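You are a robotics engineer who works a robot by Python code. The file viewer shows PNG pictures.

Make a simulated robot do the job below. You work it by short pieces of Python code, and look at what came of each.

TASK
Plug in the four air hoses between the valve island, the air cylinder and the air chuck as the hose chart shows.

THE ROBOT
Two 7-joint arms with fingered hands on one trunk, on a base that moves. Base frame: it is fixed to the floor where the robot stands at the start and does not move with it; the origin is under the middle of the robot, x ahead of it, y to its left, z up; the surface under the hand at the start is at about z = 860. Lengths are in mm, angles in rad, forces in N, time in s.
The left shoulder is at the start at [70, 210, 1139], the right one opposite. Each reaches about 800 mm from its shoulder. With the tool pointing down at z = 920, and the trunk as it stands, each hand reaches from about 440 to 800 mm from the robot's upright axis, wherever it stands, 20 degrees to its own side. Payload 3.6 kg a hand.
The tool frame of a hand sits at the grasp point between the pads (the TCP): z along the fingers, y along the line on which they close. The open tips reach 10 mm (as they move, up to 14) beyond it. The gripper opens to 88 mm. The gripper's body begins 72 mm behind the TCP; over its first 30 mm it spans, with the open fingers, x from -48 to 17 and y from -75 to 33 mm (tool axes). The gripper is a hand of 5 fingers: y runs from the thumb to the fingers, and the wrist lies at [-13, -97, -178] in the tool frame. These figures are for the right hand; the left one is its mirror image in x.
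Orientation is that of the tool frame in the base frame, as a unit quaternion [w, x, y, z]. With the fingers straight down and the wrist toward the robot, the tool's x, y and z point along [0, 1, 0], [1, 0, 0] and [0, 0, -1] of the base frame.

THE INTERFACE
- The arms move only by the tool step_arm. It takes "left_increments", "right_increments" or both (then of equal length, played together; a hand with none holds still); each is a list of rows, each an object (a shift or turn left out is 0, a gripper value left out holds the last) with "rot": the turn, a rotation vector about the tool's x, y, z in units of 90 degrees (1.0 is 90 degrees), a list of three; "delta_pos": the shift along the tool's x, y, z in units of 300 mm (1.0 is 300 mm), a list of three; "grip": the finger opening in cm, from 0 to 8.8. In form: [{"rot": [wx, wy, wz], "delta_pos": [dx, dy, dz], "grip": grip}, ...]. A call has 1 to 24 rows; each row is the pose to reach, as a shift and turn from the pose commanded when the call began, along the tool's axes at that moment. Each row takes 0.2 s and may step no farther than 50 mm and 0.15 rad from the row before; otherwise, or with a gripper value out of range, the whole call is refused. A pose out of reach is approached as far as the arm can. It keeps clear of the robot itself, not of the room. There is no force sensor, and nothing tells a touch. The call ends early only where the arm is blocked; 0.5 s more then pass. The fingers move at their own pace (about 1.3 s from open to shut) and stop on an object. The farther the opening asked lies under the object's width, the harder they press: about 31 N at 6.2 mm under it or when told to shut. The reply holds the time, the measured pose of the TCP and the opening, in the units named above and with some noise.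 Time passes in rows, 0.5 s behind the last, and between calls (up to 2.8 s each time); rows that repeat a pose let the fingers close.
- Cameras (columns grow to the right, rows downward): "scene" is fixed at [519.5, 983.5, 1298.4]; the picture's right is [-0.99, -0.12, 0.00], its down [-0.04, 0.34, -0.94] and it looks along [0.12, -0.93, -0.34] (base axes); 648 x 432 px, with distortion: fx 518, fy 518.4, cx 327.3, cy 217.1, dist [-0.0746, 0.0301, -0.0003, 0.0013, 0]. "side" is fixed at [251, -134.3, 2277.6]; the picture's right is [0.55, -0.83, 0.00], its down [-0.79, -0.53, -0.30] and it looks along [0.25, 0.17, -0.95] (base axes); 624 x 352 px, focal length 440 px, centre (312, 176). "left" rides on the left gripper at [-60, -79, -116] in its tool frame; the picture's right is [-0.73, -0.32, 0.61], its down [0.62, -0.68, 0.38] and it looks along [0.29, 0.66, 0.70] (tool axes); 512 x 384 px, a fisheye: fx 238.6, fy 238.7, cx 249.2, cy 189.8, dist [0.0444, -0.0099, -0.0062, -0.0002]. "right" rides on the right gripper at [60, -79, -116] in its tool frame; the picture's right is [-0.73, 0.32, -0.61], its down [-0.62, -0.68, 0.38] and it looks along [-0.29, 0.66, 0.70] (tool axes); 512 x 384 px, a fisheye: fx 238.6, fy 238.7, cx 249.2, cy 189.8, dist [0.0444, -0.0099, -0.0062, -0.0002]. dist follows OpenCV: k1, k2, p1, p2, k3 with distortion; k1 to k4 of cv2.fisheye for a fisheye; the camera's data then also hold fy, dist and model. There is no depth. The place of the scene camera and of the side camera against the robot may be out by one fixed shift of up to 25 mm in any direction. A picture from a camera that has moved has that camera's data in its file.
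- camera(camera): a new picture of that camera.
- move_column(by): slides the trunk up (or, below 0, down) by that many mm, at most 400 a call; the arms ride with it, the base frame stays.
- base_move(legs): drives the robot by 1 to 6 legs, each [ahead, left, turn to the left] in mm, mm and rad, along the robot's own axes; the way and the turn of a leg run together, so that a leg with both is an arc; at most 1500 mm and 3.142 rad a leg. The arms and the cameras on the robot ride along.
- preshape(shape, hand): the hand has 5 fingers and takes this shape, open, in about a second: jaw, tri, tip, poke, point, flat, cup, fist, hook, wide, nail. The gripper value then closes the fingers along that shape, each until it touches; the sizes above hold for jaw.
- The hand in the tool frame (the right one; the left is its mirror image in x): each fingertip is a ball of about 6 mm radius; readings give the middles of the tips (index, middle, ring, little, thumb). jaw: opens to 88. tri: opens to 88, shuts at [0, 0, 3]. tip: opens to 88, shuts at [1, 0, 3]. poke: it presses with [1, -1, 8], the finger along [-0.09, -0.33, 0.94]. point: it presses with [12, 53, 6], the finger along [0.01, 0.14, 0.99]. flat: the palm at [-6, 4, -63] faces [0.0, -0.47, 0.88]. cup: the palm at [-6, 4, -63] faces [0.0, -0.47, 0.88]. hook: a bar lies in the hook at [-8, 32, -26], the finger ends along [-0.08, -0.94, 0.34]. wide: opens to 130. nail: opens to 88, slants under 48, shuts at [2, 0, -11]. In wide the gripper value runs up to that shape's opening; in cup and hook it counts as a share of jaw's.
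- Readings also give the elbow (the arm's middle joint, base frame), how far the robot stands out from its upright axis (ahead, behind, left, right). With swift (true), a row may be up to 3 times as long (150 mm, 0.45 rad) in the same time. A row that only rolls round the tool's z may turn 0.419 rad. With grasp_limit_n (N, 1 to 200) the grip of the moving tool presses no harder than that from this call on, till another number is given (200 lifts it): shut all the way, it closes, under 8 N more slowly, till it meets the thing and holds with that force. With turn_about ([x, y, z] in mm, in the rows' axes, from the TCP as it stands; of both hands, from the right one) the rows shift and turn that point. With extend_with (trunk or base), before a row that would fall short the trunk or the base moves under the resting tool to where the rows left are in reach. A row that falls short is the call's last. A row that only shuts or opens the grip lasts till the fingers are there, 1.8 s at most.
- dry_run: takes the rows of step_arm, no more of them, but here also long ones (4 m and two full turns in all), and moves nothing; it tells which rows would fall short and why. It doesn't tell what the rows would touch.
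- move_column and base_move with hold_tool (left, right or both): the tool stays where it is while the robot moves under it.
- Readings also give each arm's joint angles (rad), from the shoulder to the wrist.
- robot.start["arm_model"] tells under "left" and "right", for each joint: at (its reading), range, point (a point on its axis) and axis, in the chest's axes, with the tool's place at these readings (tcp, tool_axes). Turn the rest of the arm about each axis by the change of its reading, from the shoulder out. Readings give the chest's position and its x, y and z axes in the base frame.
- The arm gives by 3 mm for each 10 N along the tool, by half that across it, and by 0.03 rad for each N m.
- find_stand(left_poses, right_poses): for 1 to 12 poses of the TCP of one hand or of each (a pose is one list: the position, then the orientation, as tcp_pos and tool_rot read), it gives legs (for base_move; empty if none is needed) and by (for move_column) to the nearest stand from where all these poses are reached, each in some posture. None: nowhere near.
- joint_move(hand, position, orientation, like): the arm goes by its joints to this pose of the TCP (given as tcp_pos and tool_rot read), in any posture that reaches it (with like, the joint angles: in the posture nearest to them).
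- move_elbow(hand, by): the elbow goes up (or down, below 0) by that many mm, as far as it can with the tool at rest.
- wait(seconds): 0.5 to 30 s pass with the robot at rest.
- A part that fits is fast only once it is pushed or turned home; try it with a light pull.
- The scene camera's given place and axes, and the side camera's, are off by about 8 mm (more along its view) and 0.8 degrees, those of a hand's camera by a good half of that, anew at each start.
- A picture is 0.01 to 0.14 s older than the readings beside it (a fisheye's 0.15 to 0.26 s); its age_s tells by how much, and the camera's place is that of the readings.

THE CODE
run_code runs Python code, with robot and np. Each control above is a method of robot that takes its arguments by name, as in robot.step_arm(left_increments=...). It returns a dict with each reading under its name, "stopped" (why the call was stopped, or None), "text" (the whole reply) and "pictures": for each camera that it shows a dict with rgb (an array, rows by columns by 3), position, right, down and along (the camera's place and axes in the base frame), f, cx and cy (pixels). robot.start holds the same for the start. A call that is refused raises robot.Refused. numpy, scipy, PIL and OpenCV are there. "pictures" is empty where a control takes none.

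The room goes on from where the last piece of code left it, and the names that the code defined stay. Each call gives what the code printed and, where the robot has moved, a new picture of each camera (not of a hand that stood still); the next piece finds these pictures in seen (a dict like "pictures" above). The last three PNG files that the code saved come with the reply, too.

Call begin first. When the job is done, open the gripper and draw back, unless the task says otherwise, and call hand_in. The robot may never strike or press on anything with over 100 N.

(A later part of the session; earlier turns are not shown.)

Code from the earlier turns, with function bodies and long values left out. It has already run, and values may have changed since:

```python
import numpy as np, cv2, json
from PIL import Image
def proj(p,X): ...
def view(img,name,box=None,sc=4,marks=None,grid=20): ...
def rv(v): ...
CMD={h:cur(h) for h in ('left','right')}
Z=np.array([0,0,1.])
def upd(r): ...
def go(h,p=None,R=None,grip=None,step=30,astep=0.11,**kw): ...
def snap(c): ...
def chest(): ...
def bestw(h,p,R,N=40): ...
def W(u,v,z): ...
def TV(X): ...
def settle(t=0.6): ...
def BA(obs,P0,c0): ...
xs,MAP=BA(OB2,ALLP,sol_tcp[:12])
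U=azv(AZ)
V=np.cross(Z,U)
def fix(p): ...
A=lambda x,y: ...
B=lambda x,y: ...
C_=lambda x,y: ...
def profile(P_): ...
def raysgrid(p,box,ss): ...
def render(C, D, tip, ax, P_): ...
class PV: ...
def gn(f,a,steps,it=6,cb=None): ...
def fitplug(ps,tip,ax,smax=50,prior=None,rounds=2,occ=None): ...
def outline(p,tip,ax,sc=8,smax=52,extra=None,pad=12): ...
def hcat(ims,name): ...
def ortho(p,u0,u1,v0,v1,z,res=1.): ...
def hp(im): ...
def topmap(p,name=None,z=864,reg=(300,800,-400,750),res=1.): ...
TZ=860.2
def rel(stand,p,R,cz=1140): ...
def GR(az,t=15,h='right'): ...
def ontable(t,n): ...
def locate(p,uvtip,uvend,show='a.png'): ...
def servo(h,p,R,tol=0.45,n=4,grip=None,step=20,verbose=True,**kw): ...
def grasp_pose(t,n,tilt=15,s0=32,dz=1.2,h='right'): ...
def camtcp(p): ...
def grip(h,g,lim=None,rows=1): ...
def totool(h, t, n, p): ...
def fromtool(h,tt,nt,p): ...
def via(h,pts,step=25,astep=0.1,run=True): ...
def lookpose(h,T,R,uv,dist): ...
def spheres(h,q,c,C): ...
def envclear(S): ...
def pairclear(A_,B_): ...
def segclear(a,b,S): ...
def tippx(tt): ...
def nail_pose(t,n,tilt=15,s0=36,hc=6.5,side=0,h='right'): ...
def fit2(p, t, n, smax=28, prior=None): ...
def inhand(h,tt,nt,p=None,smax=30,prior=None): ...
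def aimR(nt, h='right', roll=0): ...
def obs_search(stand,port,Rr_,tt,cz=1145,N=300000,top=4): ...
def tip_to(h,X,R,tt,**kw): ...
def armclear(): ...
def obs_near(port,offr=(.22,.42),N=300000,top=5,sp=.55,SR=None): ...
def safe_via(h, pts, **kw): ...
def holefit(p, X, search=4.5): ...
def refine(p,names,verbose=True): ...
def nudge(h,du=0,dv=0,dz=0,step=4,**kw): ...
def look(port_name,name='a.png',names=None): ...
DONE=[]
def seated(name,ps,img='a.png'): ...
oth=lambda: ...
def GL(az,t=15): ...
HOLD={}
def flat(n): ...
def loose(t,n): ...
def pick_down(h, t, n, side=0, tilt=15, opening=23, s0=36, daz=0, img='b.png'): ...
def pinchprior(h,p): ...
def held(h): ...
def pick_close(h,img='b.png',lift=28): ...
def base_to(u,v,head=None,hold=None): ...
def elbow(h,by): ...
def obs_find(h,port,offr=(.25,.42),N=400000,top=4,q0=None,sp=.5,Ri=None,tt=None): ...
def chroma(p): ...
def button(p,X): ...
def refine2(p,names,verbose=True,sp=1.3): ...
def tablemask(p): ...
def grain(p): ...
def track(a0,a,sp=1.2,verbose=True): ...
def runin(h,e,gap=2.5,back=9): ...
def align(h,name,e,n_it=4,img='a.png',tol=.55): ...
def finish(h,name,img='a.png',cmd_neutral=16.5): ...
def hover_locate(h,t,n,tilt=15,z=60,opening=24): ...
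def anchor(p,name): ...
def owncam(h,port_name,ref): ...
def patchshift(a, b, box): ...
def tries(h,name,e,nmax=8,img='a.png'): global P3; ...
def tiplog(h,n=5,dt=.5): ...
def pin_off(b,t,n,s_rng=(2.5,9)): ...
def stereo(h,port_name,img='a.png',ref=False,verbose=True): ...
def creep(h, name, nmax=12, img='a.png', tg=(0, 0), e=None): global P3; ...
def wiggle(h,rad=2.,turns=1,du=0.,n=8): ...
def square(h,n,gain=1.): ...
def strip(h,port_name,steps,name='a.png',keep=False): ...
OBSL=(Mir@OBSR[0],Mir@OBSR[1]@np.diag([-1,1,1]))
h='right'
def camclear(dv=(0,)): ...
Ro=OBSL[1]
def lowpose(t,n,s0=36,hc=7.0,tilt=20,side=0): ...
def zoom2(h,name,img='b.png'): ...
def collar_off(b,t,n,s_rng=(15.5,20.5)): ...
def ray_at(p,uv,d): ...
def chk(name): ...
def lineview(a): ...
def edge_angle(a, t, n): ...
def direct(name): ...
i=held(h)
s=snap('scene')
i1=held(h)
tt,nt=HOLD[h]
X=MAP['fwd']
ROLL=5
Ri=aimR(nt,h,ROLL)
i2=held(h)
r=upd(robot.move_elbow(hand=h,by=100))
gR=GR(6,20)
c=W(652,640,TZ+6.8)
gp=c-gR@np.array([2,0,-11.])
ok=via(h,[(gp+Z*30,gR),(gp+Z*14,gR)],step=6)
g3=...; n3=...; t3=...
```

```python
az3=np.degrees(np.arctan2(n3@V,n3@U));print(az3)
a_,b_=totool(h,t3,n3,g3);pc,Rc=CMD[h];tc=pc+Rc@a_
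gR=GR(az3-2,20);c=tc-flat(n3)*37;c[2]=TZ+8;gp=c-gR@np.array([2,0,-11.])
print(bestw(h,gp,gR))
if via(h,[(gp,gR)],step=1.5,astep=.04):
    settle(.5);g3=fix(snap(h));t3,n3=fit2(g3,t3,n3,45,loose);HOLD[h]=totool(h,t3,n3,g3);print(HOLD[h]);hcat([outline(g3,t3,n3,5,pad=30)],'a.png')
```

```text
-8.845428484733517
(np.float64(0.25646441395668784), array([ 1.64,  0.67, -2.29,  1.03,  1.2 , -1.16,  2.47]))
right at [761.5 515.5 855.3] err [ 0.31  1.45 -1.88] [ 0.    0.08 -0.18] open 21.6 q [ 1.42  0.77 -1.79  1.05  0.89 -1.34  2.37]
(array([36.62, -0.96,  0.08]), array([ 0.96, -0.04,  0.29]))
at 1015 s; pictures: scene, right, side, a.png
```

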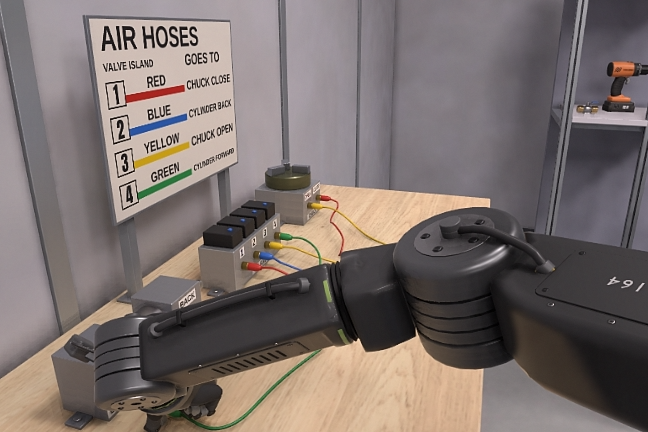

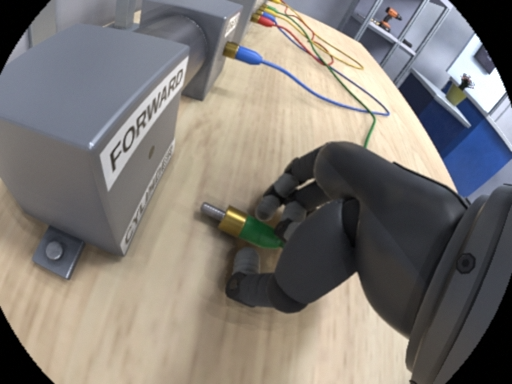

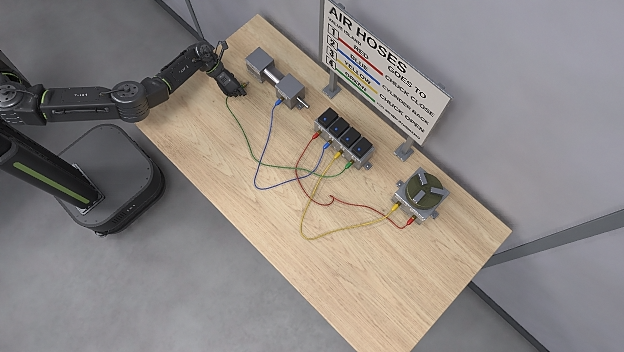

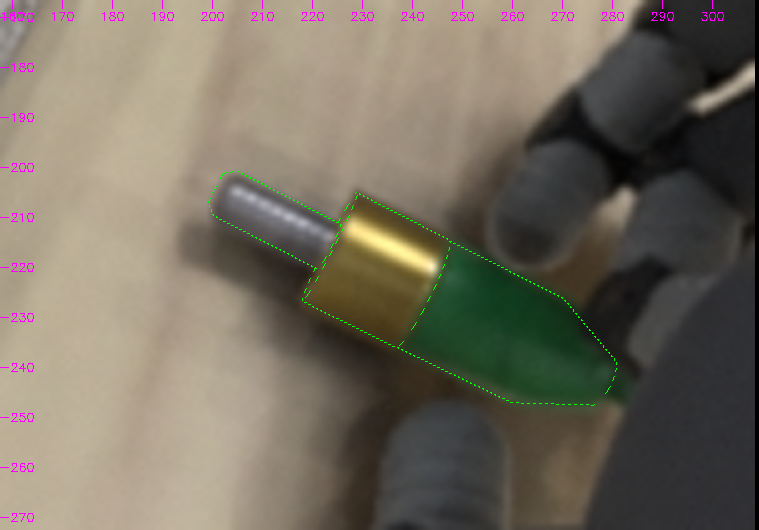

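```python
nudge(h,0,0,-3,step=1.5);HOLD['ims']=[]
pick_close(h)
tt,nt=HOLD[h];ROLL=4;Ri=aimR(nt,h,ROLL)
via(h,[(X-U*36-Ri@tt,Ri)],step=5,astep=.05)
po=X+OBSL[0]
ok=safe_via('left',[(po+W(-10,150,30),Ro),(po+W(0,12,5),Ro)])
i=held(h);tt,nt=HOLD[h];Ri=aimR(nt,h,ROLL);tip_to(h,X-U*38,Ri,tt,step=3,astep=.02,verbose=False);nudge(h,5,step=2);settle()
armclear();ANCH=[];CMODE='both'
e,n=stereo(h,'fwd','a.png')
```

```text
right at [761.3 513.1 856. ] err [ 0.11 -0.95  1.82] [-0.04 -0.14 -0.17] open 22.5 q [ 1.41  0.76 -1.78  1.04  0.89 -1.34  2.37]
grip None 12.7 [[3.2, 10.3, -11.4], [-7.3, -3.0, -40.0], [2.4, -13.7, -12.5]] err [ 0.64  0.47 -0.28]
in hand tip [35.75 -2.68  1.29] px [199.52 207.9 ] yaw -0.3 pitch 22.4 finger offs [[11.6, 1.7], [-12.2, 0.7]] open 9.2
grip None 9.2 [[3.3, 9.1, -10.1], [-7.1, -3.1, -47.0], [2.1, -13.2, -12.4]] err [-0.21  1.23 -0.08]
in hand tip [36.04 -2.32  0.81] px [199.78 206.86] yaw -0.4 pitch 21.7 finger offs [[11.2, 1.8], [-11.1, 0.2]] open 9.2
right at [751.9 514.3 889.7] err [-0.73  1.11 -0.03] [-0.08  0.12 -0.07] open 9.1 q [ 1.54  0.93 -1.89  1.26  0.94 -1.21  2.28]
path clear env 80 other 58
left at [737.  716.2 992.1] err [ 0.68 -2.75  0.23] [ 0.05  0.01 -0.06] open 24.4 q [ 1.33 -0.04 -1.8   1.14 -1.97 -0.24  1.09]
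in hand tip [36.76 -1.4  -0.14] px [200.26 204.39] yaw 0.4 pitch 18.6 finger offs [[10.8, 1.1], [-10.7, -0.6]] open 9.4
right at [755.3 514.7 891.4] err [0.61 1.48 0.95] [ 0.05 -0.1  -0.1 ] open 9.4 q [ 1.54  0.9  -1.88  1.22  0.99 -1.23  2.2 ]
clear env L 81 R 28 pair 60
right 670 res [('fwd', [-0.0, -0.0])] shift [-1.4  -0.68 -0.19] rot [-0.01  0.02 -0.02]
   anchors []
left 671 res [('fwd', [0.1, -0.0])] shift [-1.13 -0.45  0.15] rot [-0.01  0.01 -0.06]
TIP [-34.52   0.51   0.82] yaw 0.2 pitch -0.1 collar 0.7 w 14.8 pin -0.7 (0.16 0.09) px [200.1 204.3] d 137.0
at 1027 s; pictures: scene, right, left, side, b.png, a.png
```

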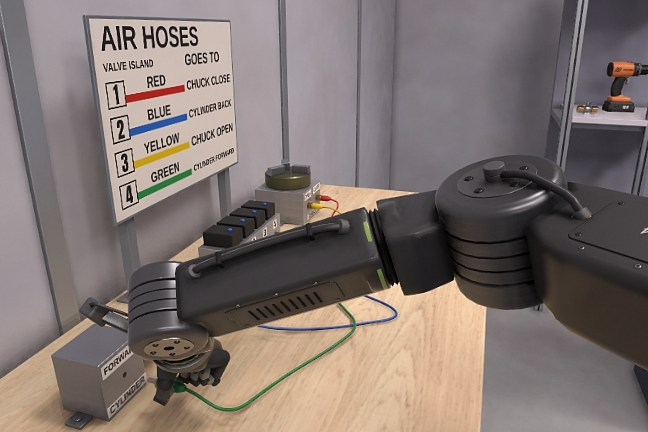

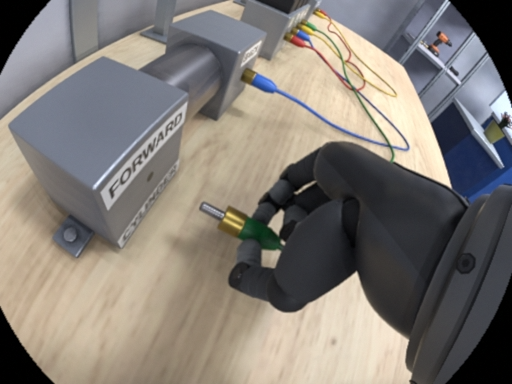

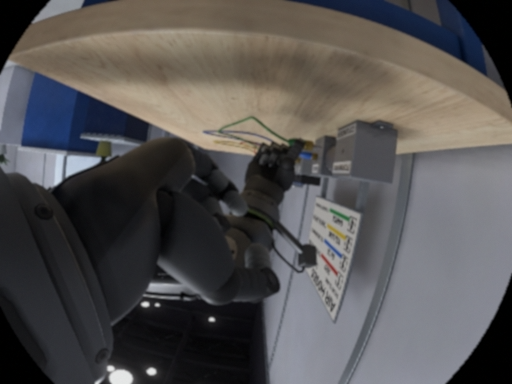

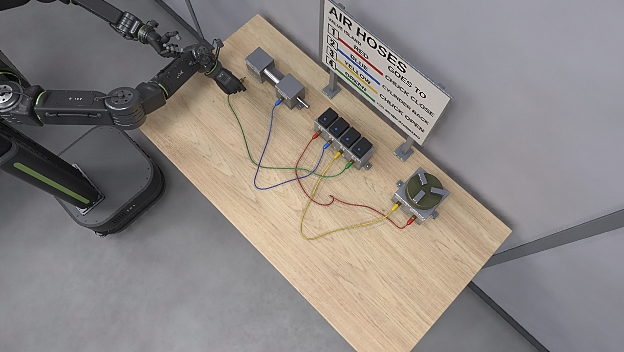

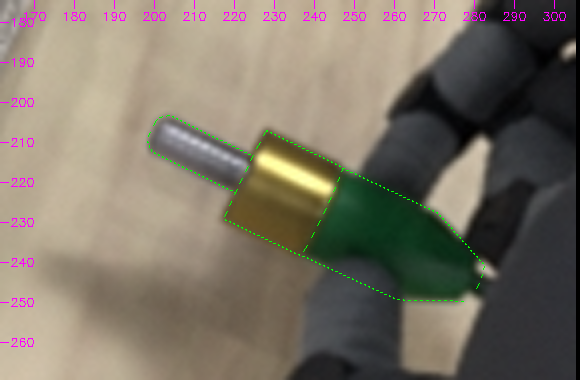

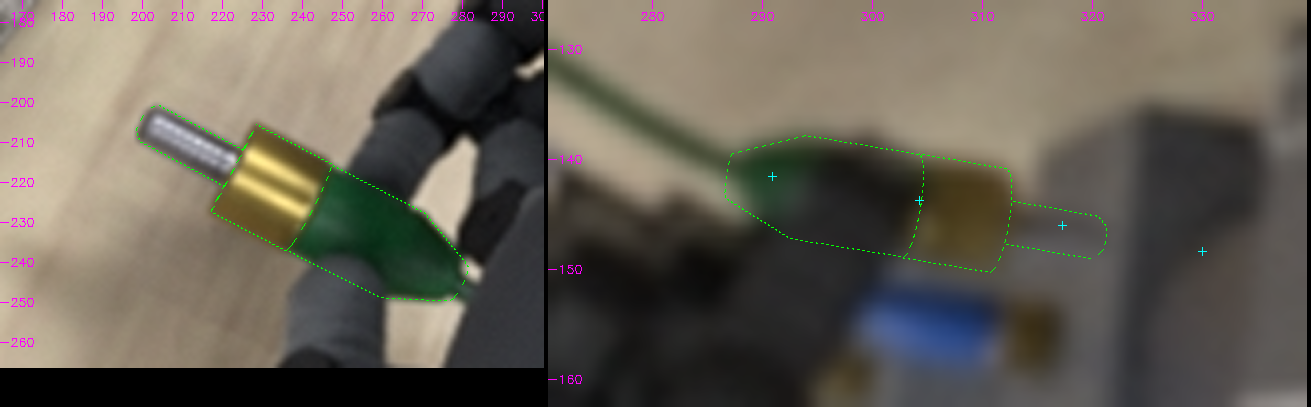

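```python
runin(h,e,20,6);settle()
e,n=stereo(h,'fwd','a.png')
RES=[]
for k in range(3):
    RES.append(direct('fwd'));settle(.7)
hcat([lineview(RES[-1][3])],'b.png')
```

```text
right 672 res [('fwd', [-0.1, -0.0])] shift [-1.73 -0.05 -0.46] rot [ 0.    0.03 -0.02]
   anchors []
left 673 res [('fwd', [0.1, -0.0])] shift [-0.92 -0.38  0.23] rot [-0.01  0.   -0.05]
TIP [-19.47  -2.98  -5.3 ] yaw -2.8 pitch -5.7 collar 0.2 w 13.1 pin -6.0 (0.66 0.08) px [200.1 204.4] d 142.0
TIP [-19.38  -2.93  -5.21] yaw -2.7 pitch -5.8 collar 0.1 w 13.1 pin -6.0 (0.64 0.08) px [199.9 204.3] d 141.9
   edge yaw 0.7 tip left of hole by 0.05
TIP [-19.47  -2.97  -5.32] yaw -2.8 pitch -5.9 collar 0.5 w 13.2 pin -6.0 (0.64 0.08) px [200.  204.3] d 142.0
   edge yaw 0.7 tip left of hole by 0.13
TIP [-19.45  -2.88  -5.18] yaw -2.6 pitch -5.6 collar 0.4 w 13.2 pin -6.0 (0.64 0.08) px [200.  204.3] d 141.8
   edge yaw 0.6 tip left of hole by 0.01
hole off the line of advance, mm (+ = hole to the right) -0.26
at 1032 s; pictures: scene, right, side, a.png, b.png
```

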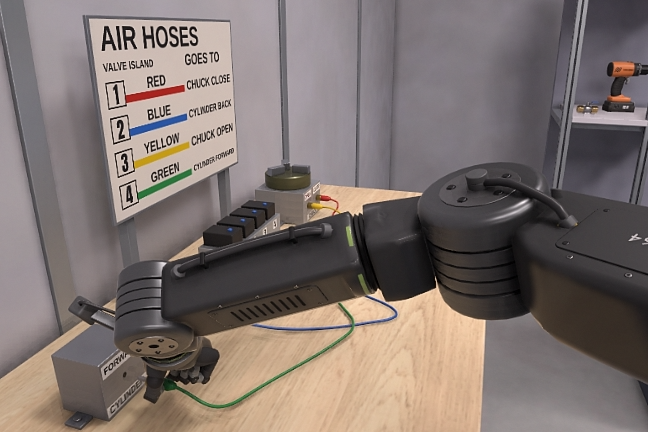

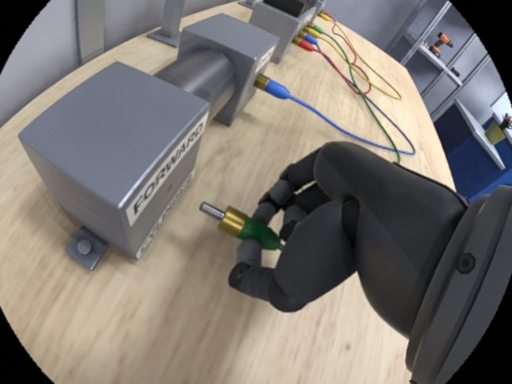

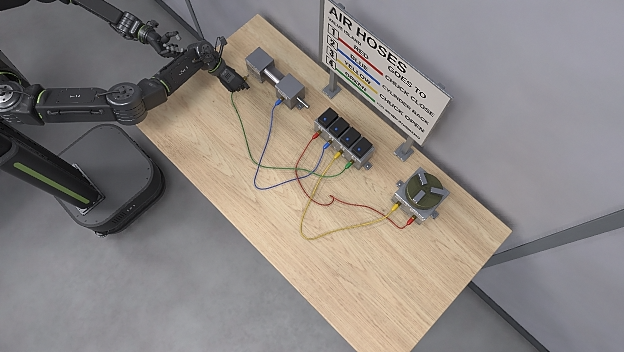

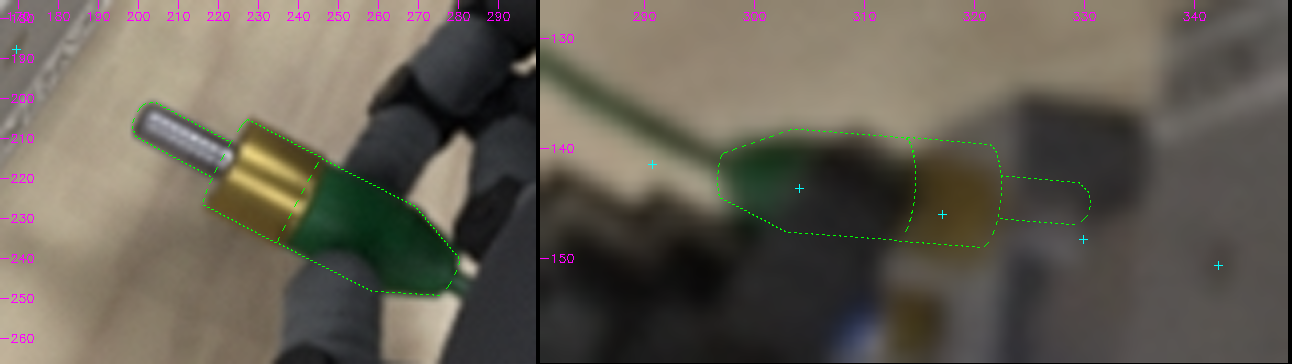

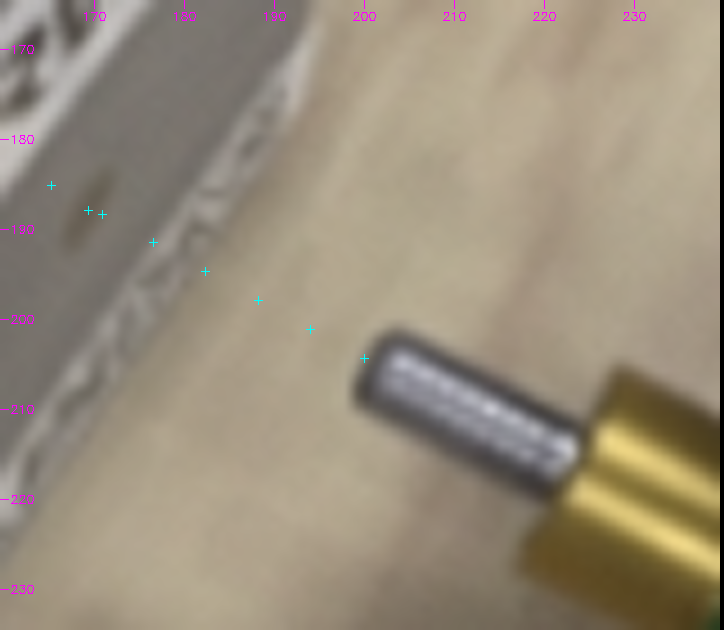

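```python
i=held(h)
nudge(h,15.5,0,0,step=1.5,verbose=False);settle(.5)
for k in range(2): e1,n=stereo(h,'fwd','a.png',ref=True)
zoom2(h,'fwd')
```

```text
in hand tip [36.98 -1.7  -0.5 ] px [200.02 204.32] yaw 0.1 pitch 19.0 finger offs [[10.9, 1.8], [-10.6, -0.0]] open 9.4
TIP [-2.79 -0.44 -0.13] yaw 0.8 pitch 0.8 collar -0.1 w 14.3 pin 0.1 (0.32 0.02) px [200.  204.3] d 136.4
TIP [-3.3  -0.34 -0.05] yaw 1.0 pitch 1.2 collar -0.4 w 14.3 pin -0.3 (0.32 0.02) px [199.9 204.2] d 136.2
at 1035 s; pictures: scene, right, side, a.png, b.png
```

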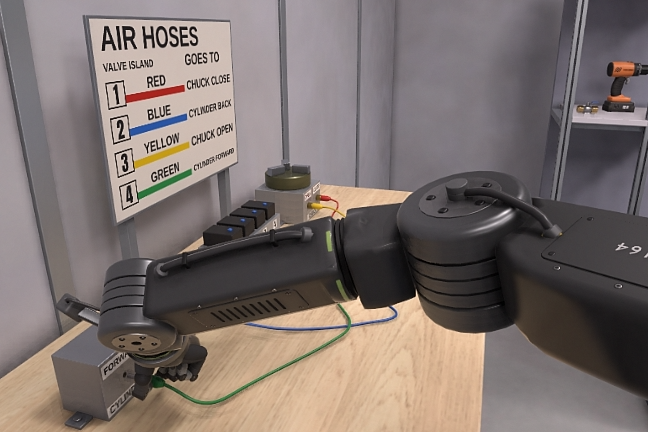

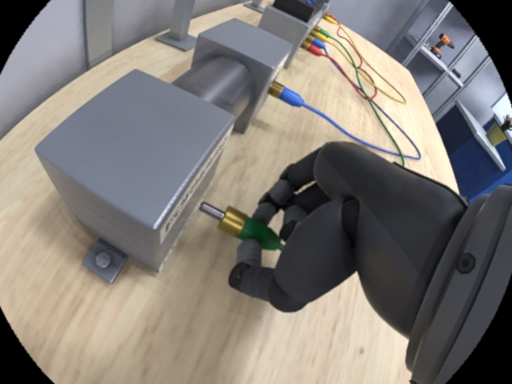

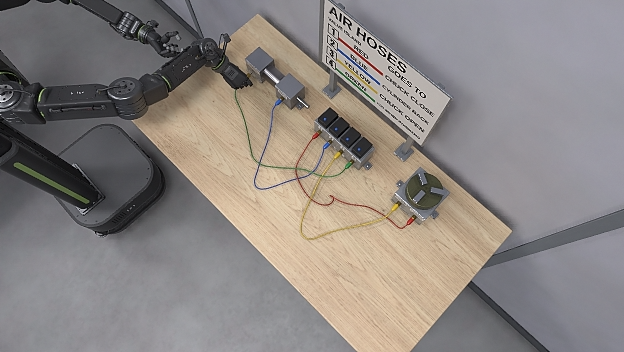

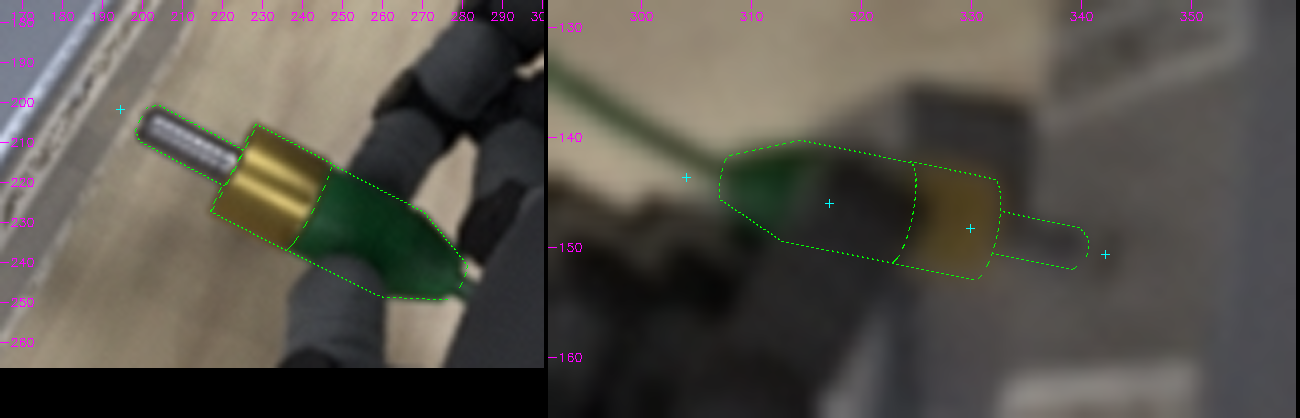

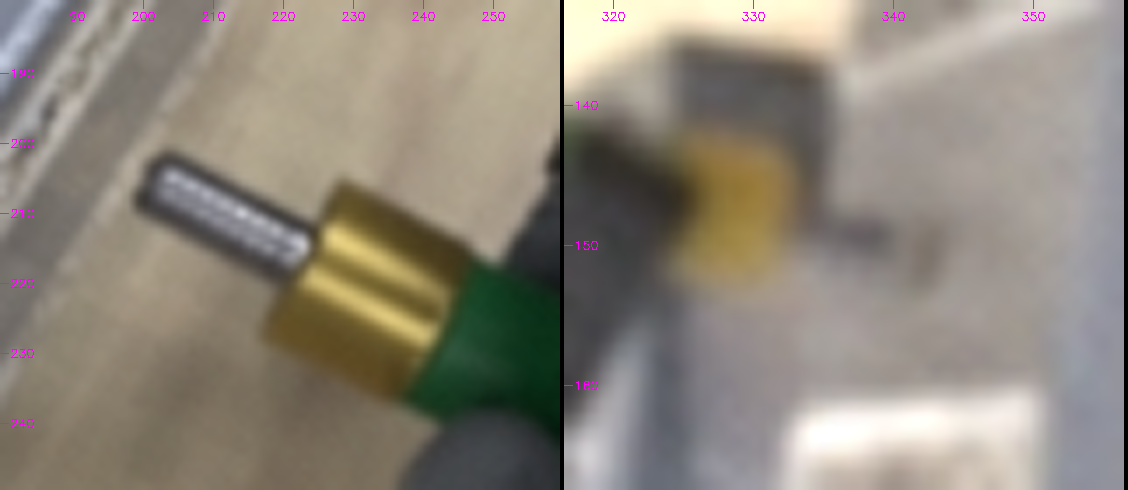

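```python
P3=CMD[h][0]-U*(-3.3+3)
strip(h,'fwd',[(5.3,0.15,0.2),2.0],'a.png')
zoom2(h,'fwd')
```

```text
cmd U 2.0 lag 0.7 err [-0.28 -1.2   0.77] open 9.4
cmd U 4.0 lag -0.3 err [ 0.08 -0.77 -1.33] open 9.7
at 1037 s; pictures: scene, right, side, a.png, b.png
```

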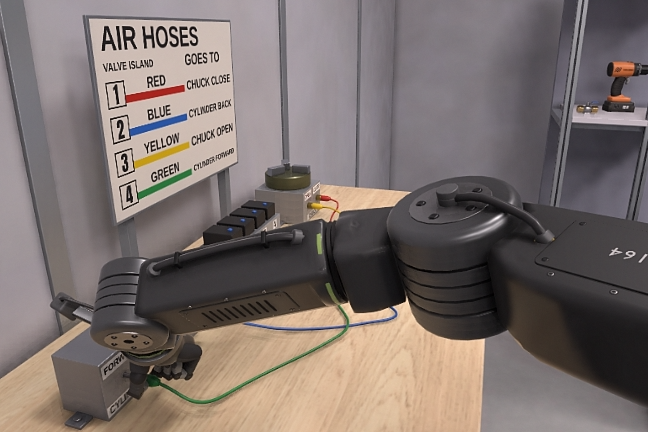

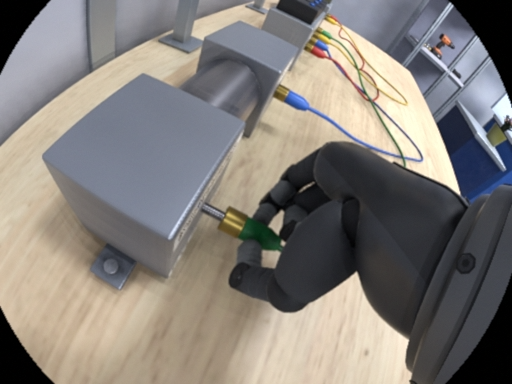

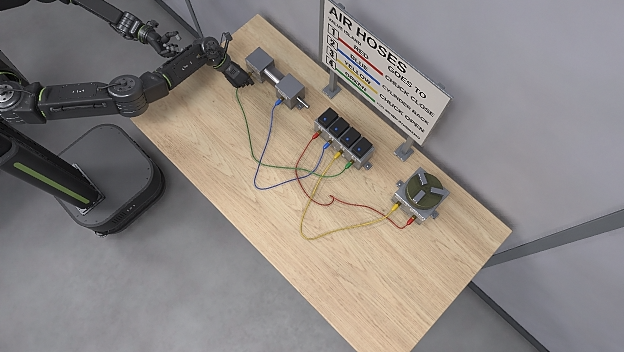

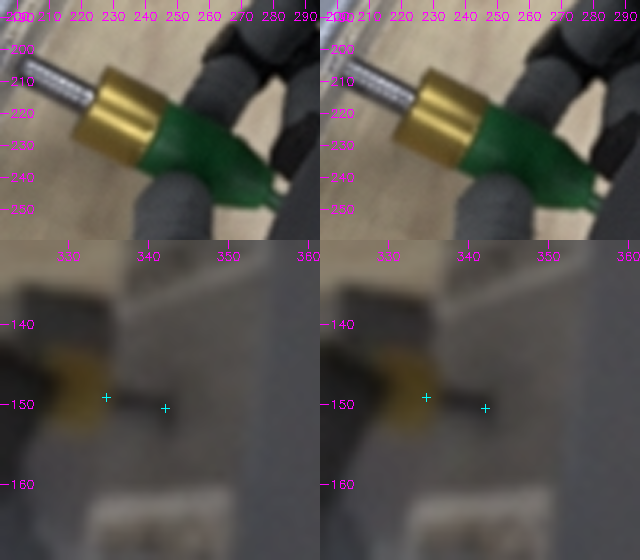

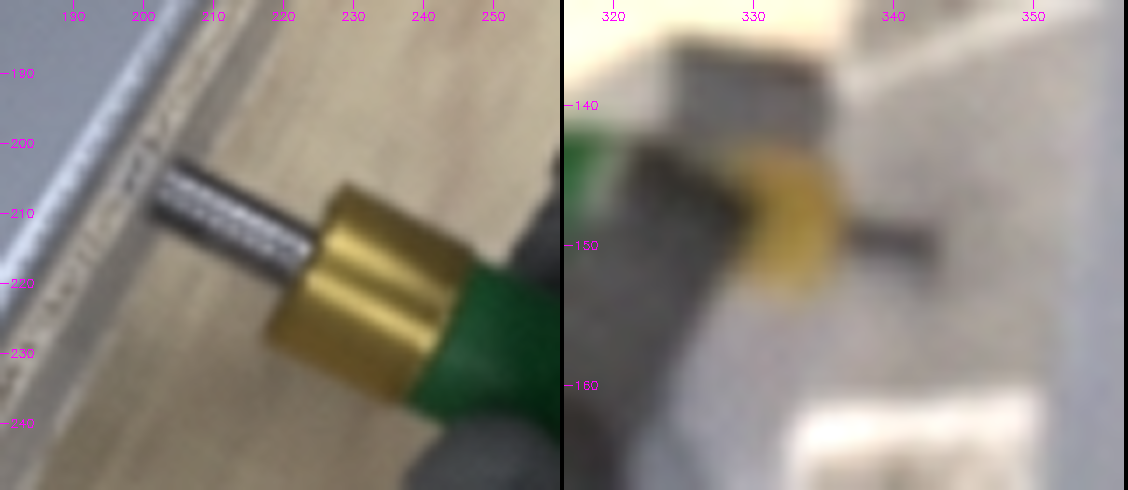

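```python
strip(h,'fwd',[(2,0,0.2),2],'a.png')
zoom2(h,'fwd')
```

```text
cmd U 6.0 lag 0.3 err [ 0.67 -0.51 -1.13] open 9.1
cmd U 8.0 lag -1.3 err [-1.35 -1.53 -1.23] open 8.3
at 1039 s; pictures: scene, side, a.png, b.png
```

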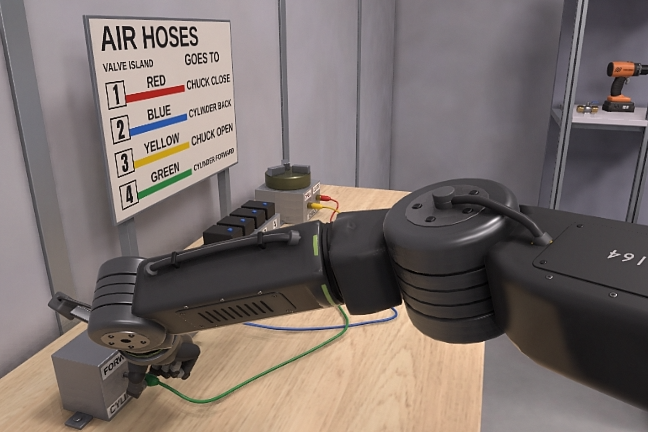

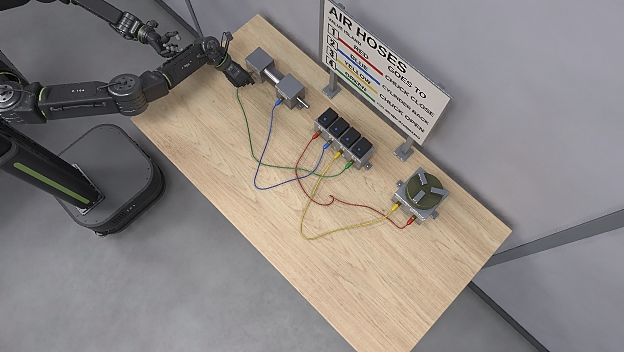

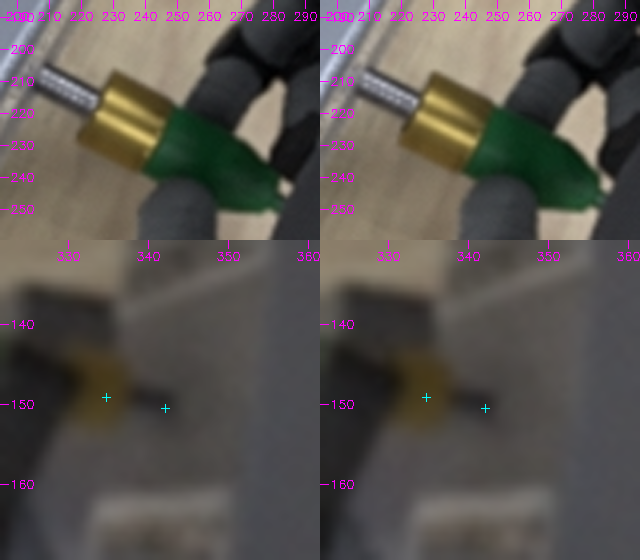

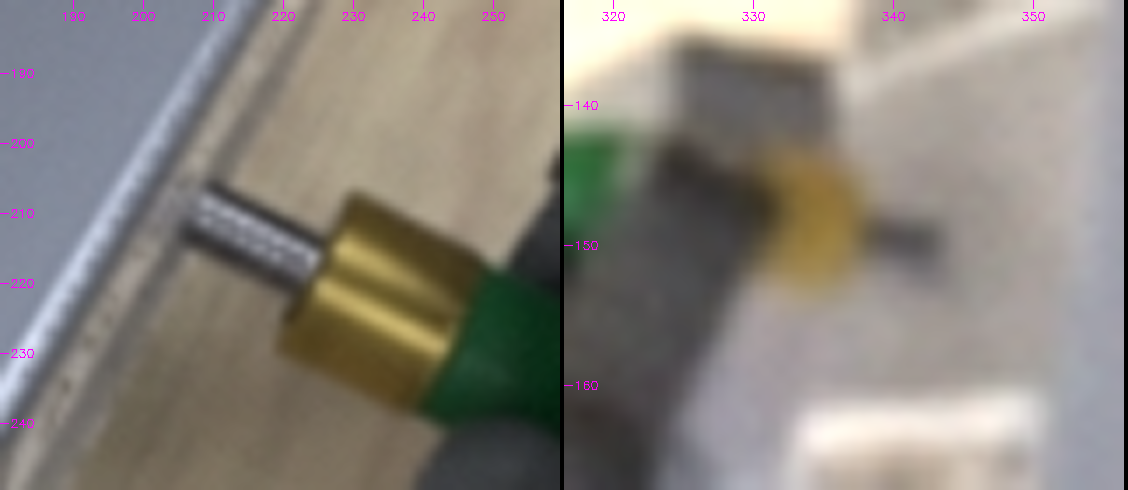

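```python
grip(h,0,22,2)
strip(h,'fwd',[None,(3.5,.6,0),(3,.6,0),(2.5,.4,0)],'a.png')
```

```text
grip None 7.5 [[2.8, 7.3, -11.3], [-7.3, -3.3, -49.3], [1.1, -11.4, -12.2]] err [-0.12 -1.01 -0.33]
cmd U 8.0 lag 0.1 err [-0.12 -1.01 -0.33] open 7.5
cmd U 11.5 lag -1.4 err [-0.64 -0.67 -0.13] open 7.5
cmd U 14.5 lag -3.7 err [-3.82 -0.79 -0.33] open 7.5
cmd U 17.0 lag -3.3 err [-2.77 -1.77 -0.53] open 7.6
at 1043 s; pictures: scene, right, side, a.png
```

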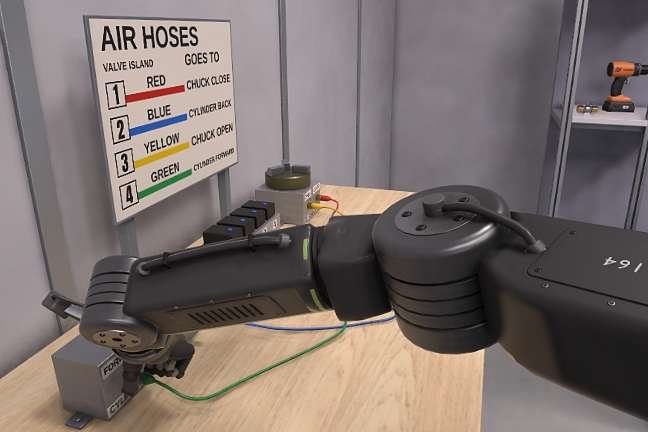

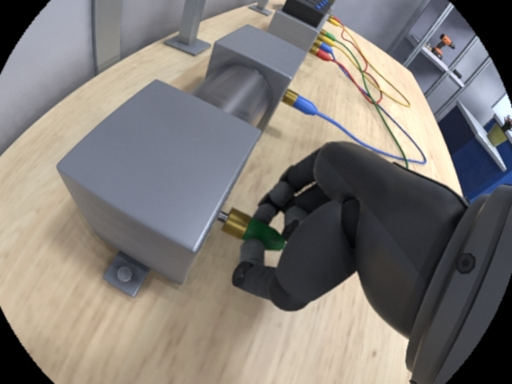

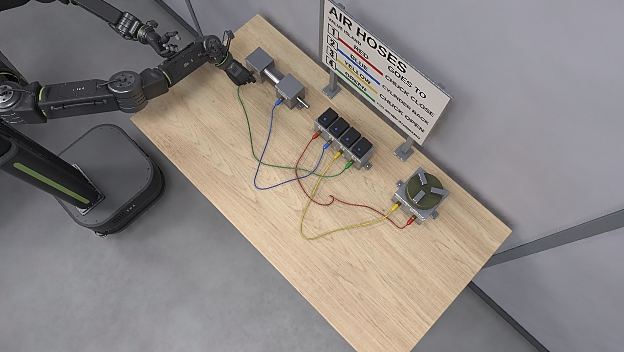

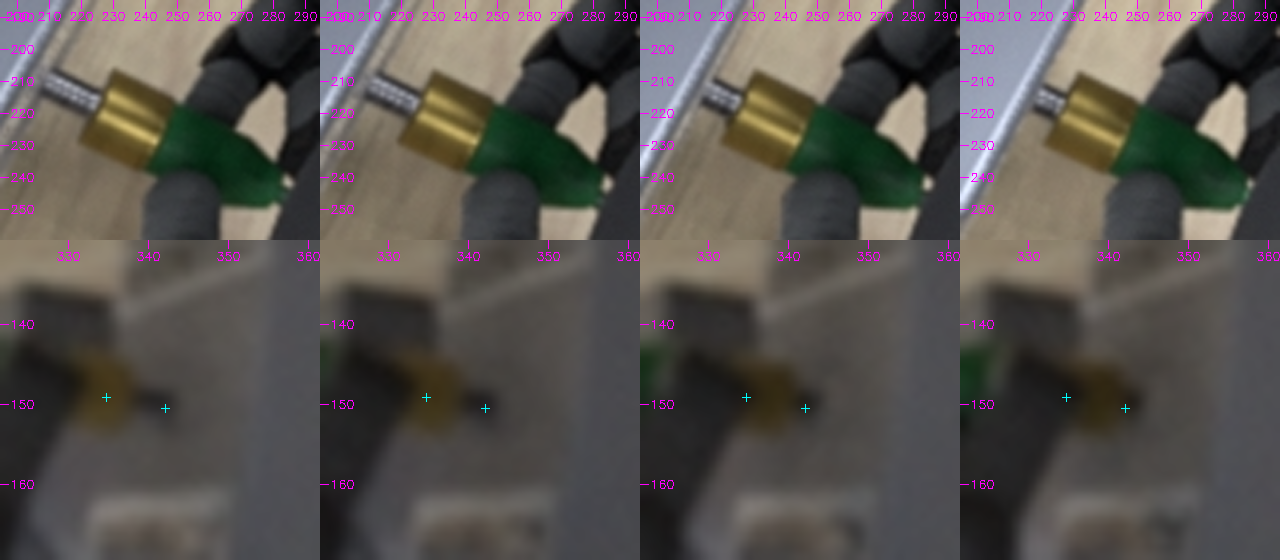

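```python
strip(h,'fwd',[(2.2,.2,0),2.0,1.8],'a.png')
```

```text
cmd U 19.2 lag -3.5 err [-2.99 -2.23 -0.43] open 7.6
cmd U 21.2 lag -2.9 err [-2.71 -1.92  0.97] open 7.6
cmd U 23.0 lag -4.0 err [-3.46 -1.53 -0.63] open 7.4
at 1045 s; pictures: scene, right, side, a.png
```

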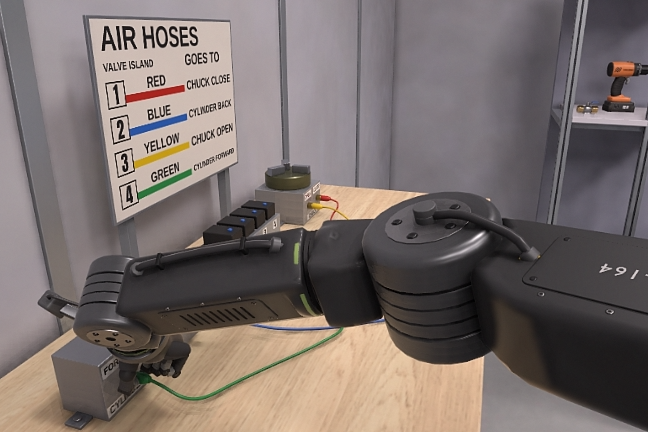

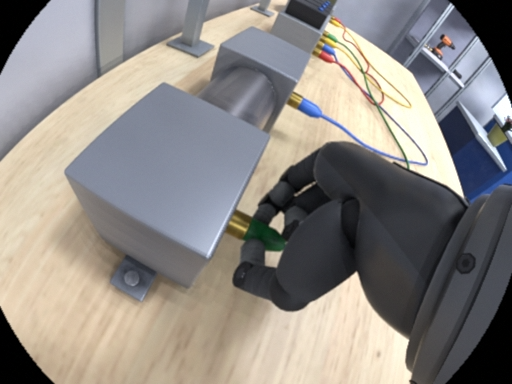

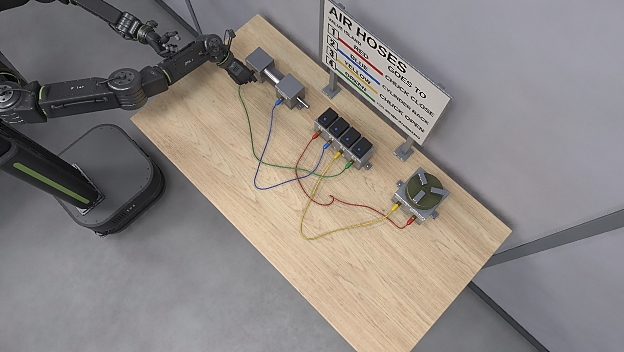

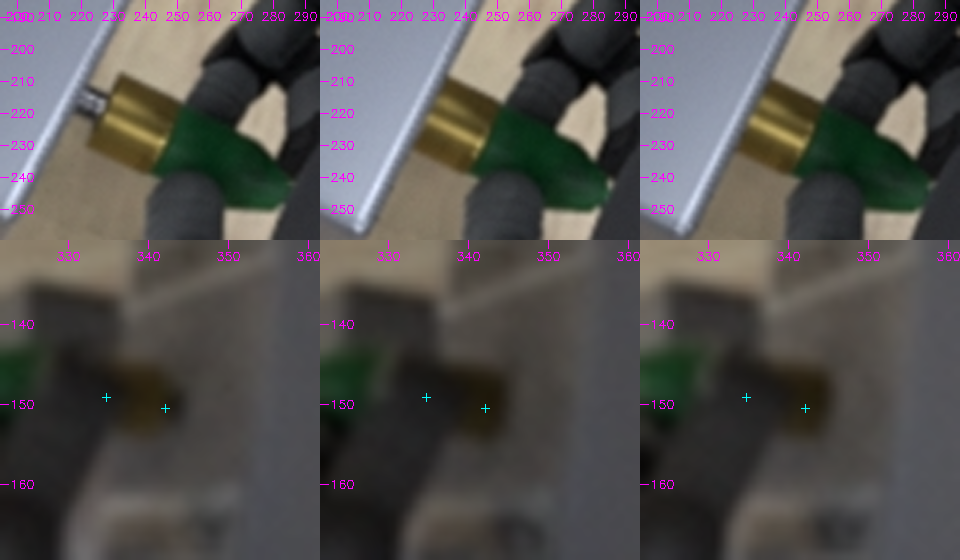

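```python
nudge(h,-2,-1.2,0,step=1.5,verbose=False)
finish(h,'fwd','a.png',17.5)
print(DONE)
```

```text
grip None 7.4 [[3.8, 9.2, -10.6], [-7.3, -3.3, -49.3], [3.2, -12.4, -11.5]] err [-1.25 -1.23  0.27]
cmd U 17.5 lag -1.3 err [-1.25 -1.23  0.27] open 7.4
cmd U 12.5 lag 3.4 err [ 2.68 -0.4   0.17] open 7.3
grip None 25.1 [[1.1, 19.3, -10.0], [-7.3, -3.1, -40.4], [1.1, -19.5, -10.4]] err [ 0.81  0.18 -1.23]
right collar gap -1.50 mm
left collar gap -2.00 mm
['close', 'i3', 'open', 'back', 'i2', 'i1', 'i4', 'fwd']
at 1056 s; pictures: scene, right, side, a.png
```

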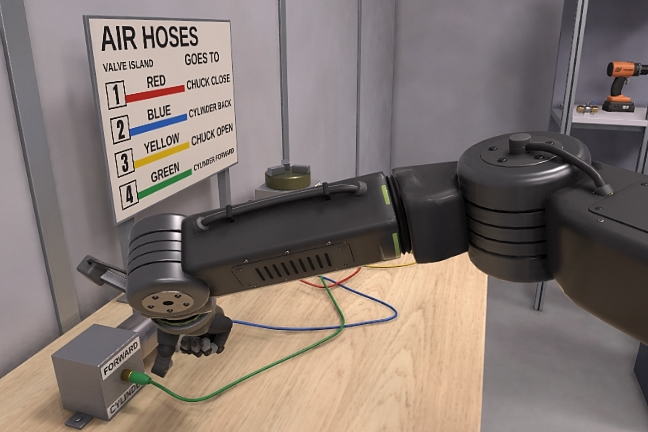

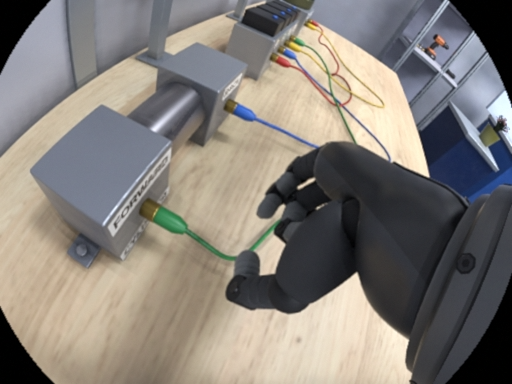

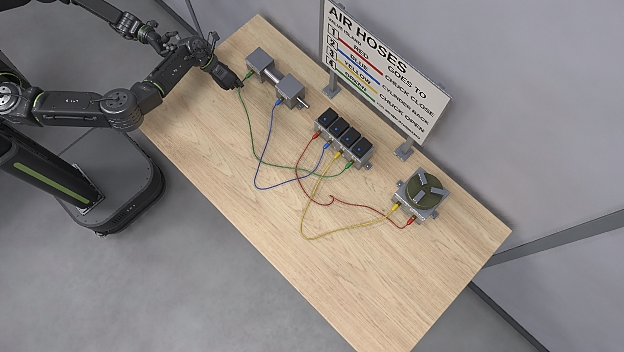

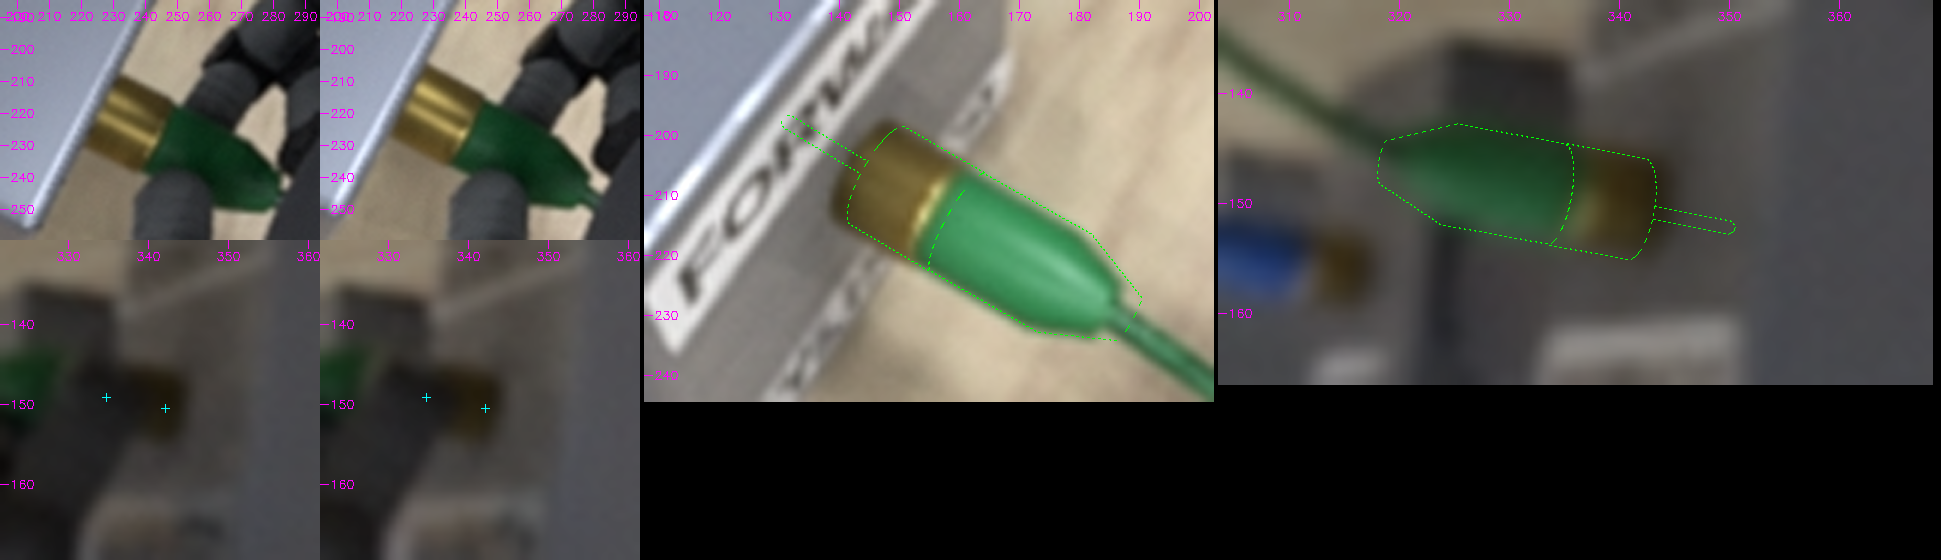

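```python
safe_via('left',[(W(570,1190,1050),Ro)])
safe_via(h,[(W(640,600,985),GR(8,20))])
def crops(p,names):
    o=[]
    for k in names:
        uv=proj(p,MAP[k]-U*14)[0].astype(int);o.append(view(p['rgb'],None,(uv[0]-32,uv[1]-32,uv[0]+32,uv[1]+32),6,None,20))
    return o
settle(.5);ims=crops(fix(snap(h)),['fwd'])
print(camclear(np.arange(0,-720,-20)))
base_to(30,960);settle(.5);ims+=crops(fix(snap(h)),['back'])
base_to(30,720);settle(.5);p=fix(snap(h));isl=crops(p,['i1','i2','i3','i4']);full1=p['rgb']
base_to(30,420);settle(.5);p=fix(snap(h));ims+=crops(p,['open','close']);full2=p['rgb']
Image.fromarray(np.vstack([np.hstack(isl),np.hstack(ims)])).save('a.png');hcat([full1,full2],'b.png');armclear()
```

```text
path clear env 86 other 99
left at [ 771.9 1070.9 1049.9] err [ 0.93  0.11 -0.1 ] [-0.09  0.08 -0.11] open 24.4 q [ 1.87  0.93 -2.32  1.87 -2.33 -0.61  1.5 ]
path clear env 63 other 395
right at [735.2 479.8 984.7] err [-0.6  2.1 -0.3] [-0.05  0.08 -0.18] open 25.1 q [ 1.72  1.07 -1.85  1.35  0.95 -1.27  1.97]
[46, 277]
base None U,V 33 959 head -11.2 chest z 1167.7 L [ 569.99 1035.99 1049.3 ] R [639.27 446.47 983.9 ]
base None U,V 27 718 head -11.2 chest z 1166.7 L [ 566.77  792.61 1050.2 ] R [635.45 204.19 985.8 ]
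base None U,V 28 417 head -11.5 chest z 1166.6 L [ 570.64  492.69 1049.7 ] R [637.36 -94.45 984.6 ]
clear env L 124 R 71 pair 427
at 1070 s; pictures: scene, right, left, side, a.png, b.png
```

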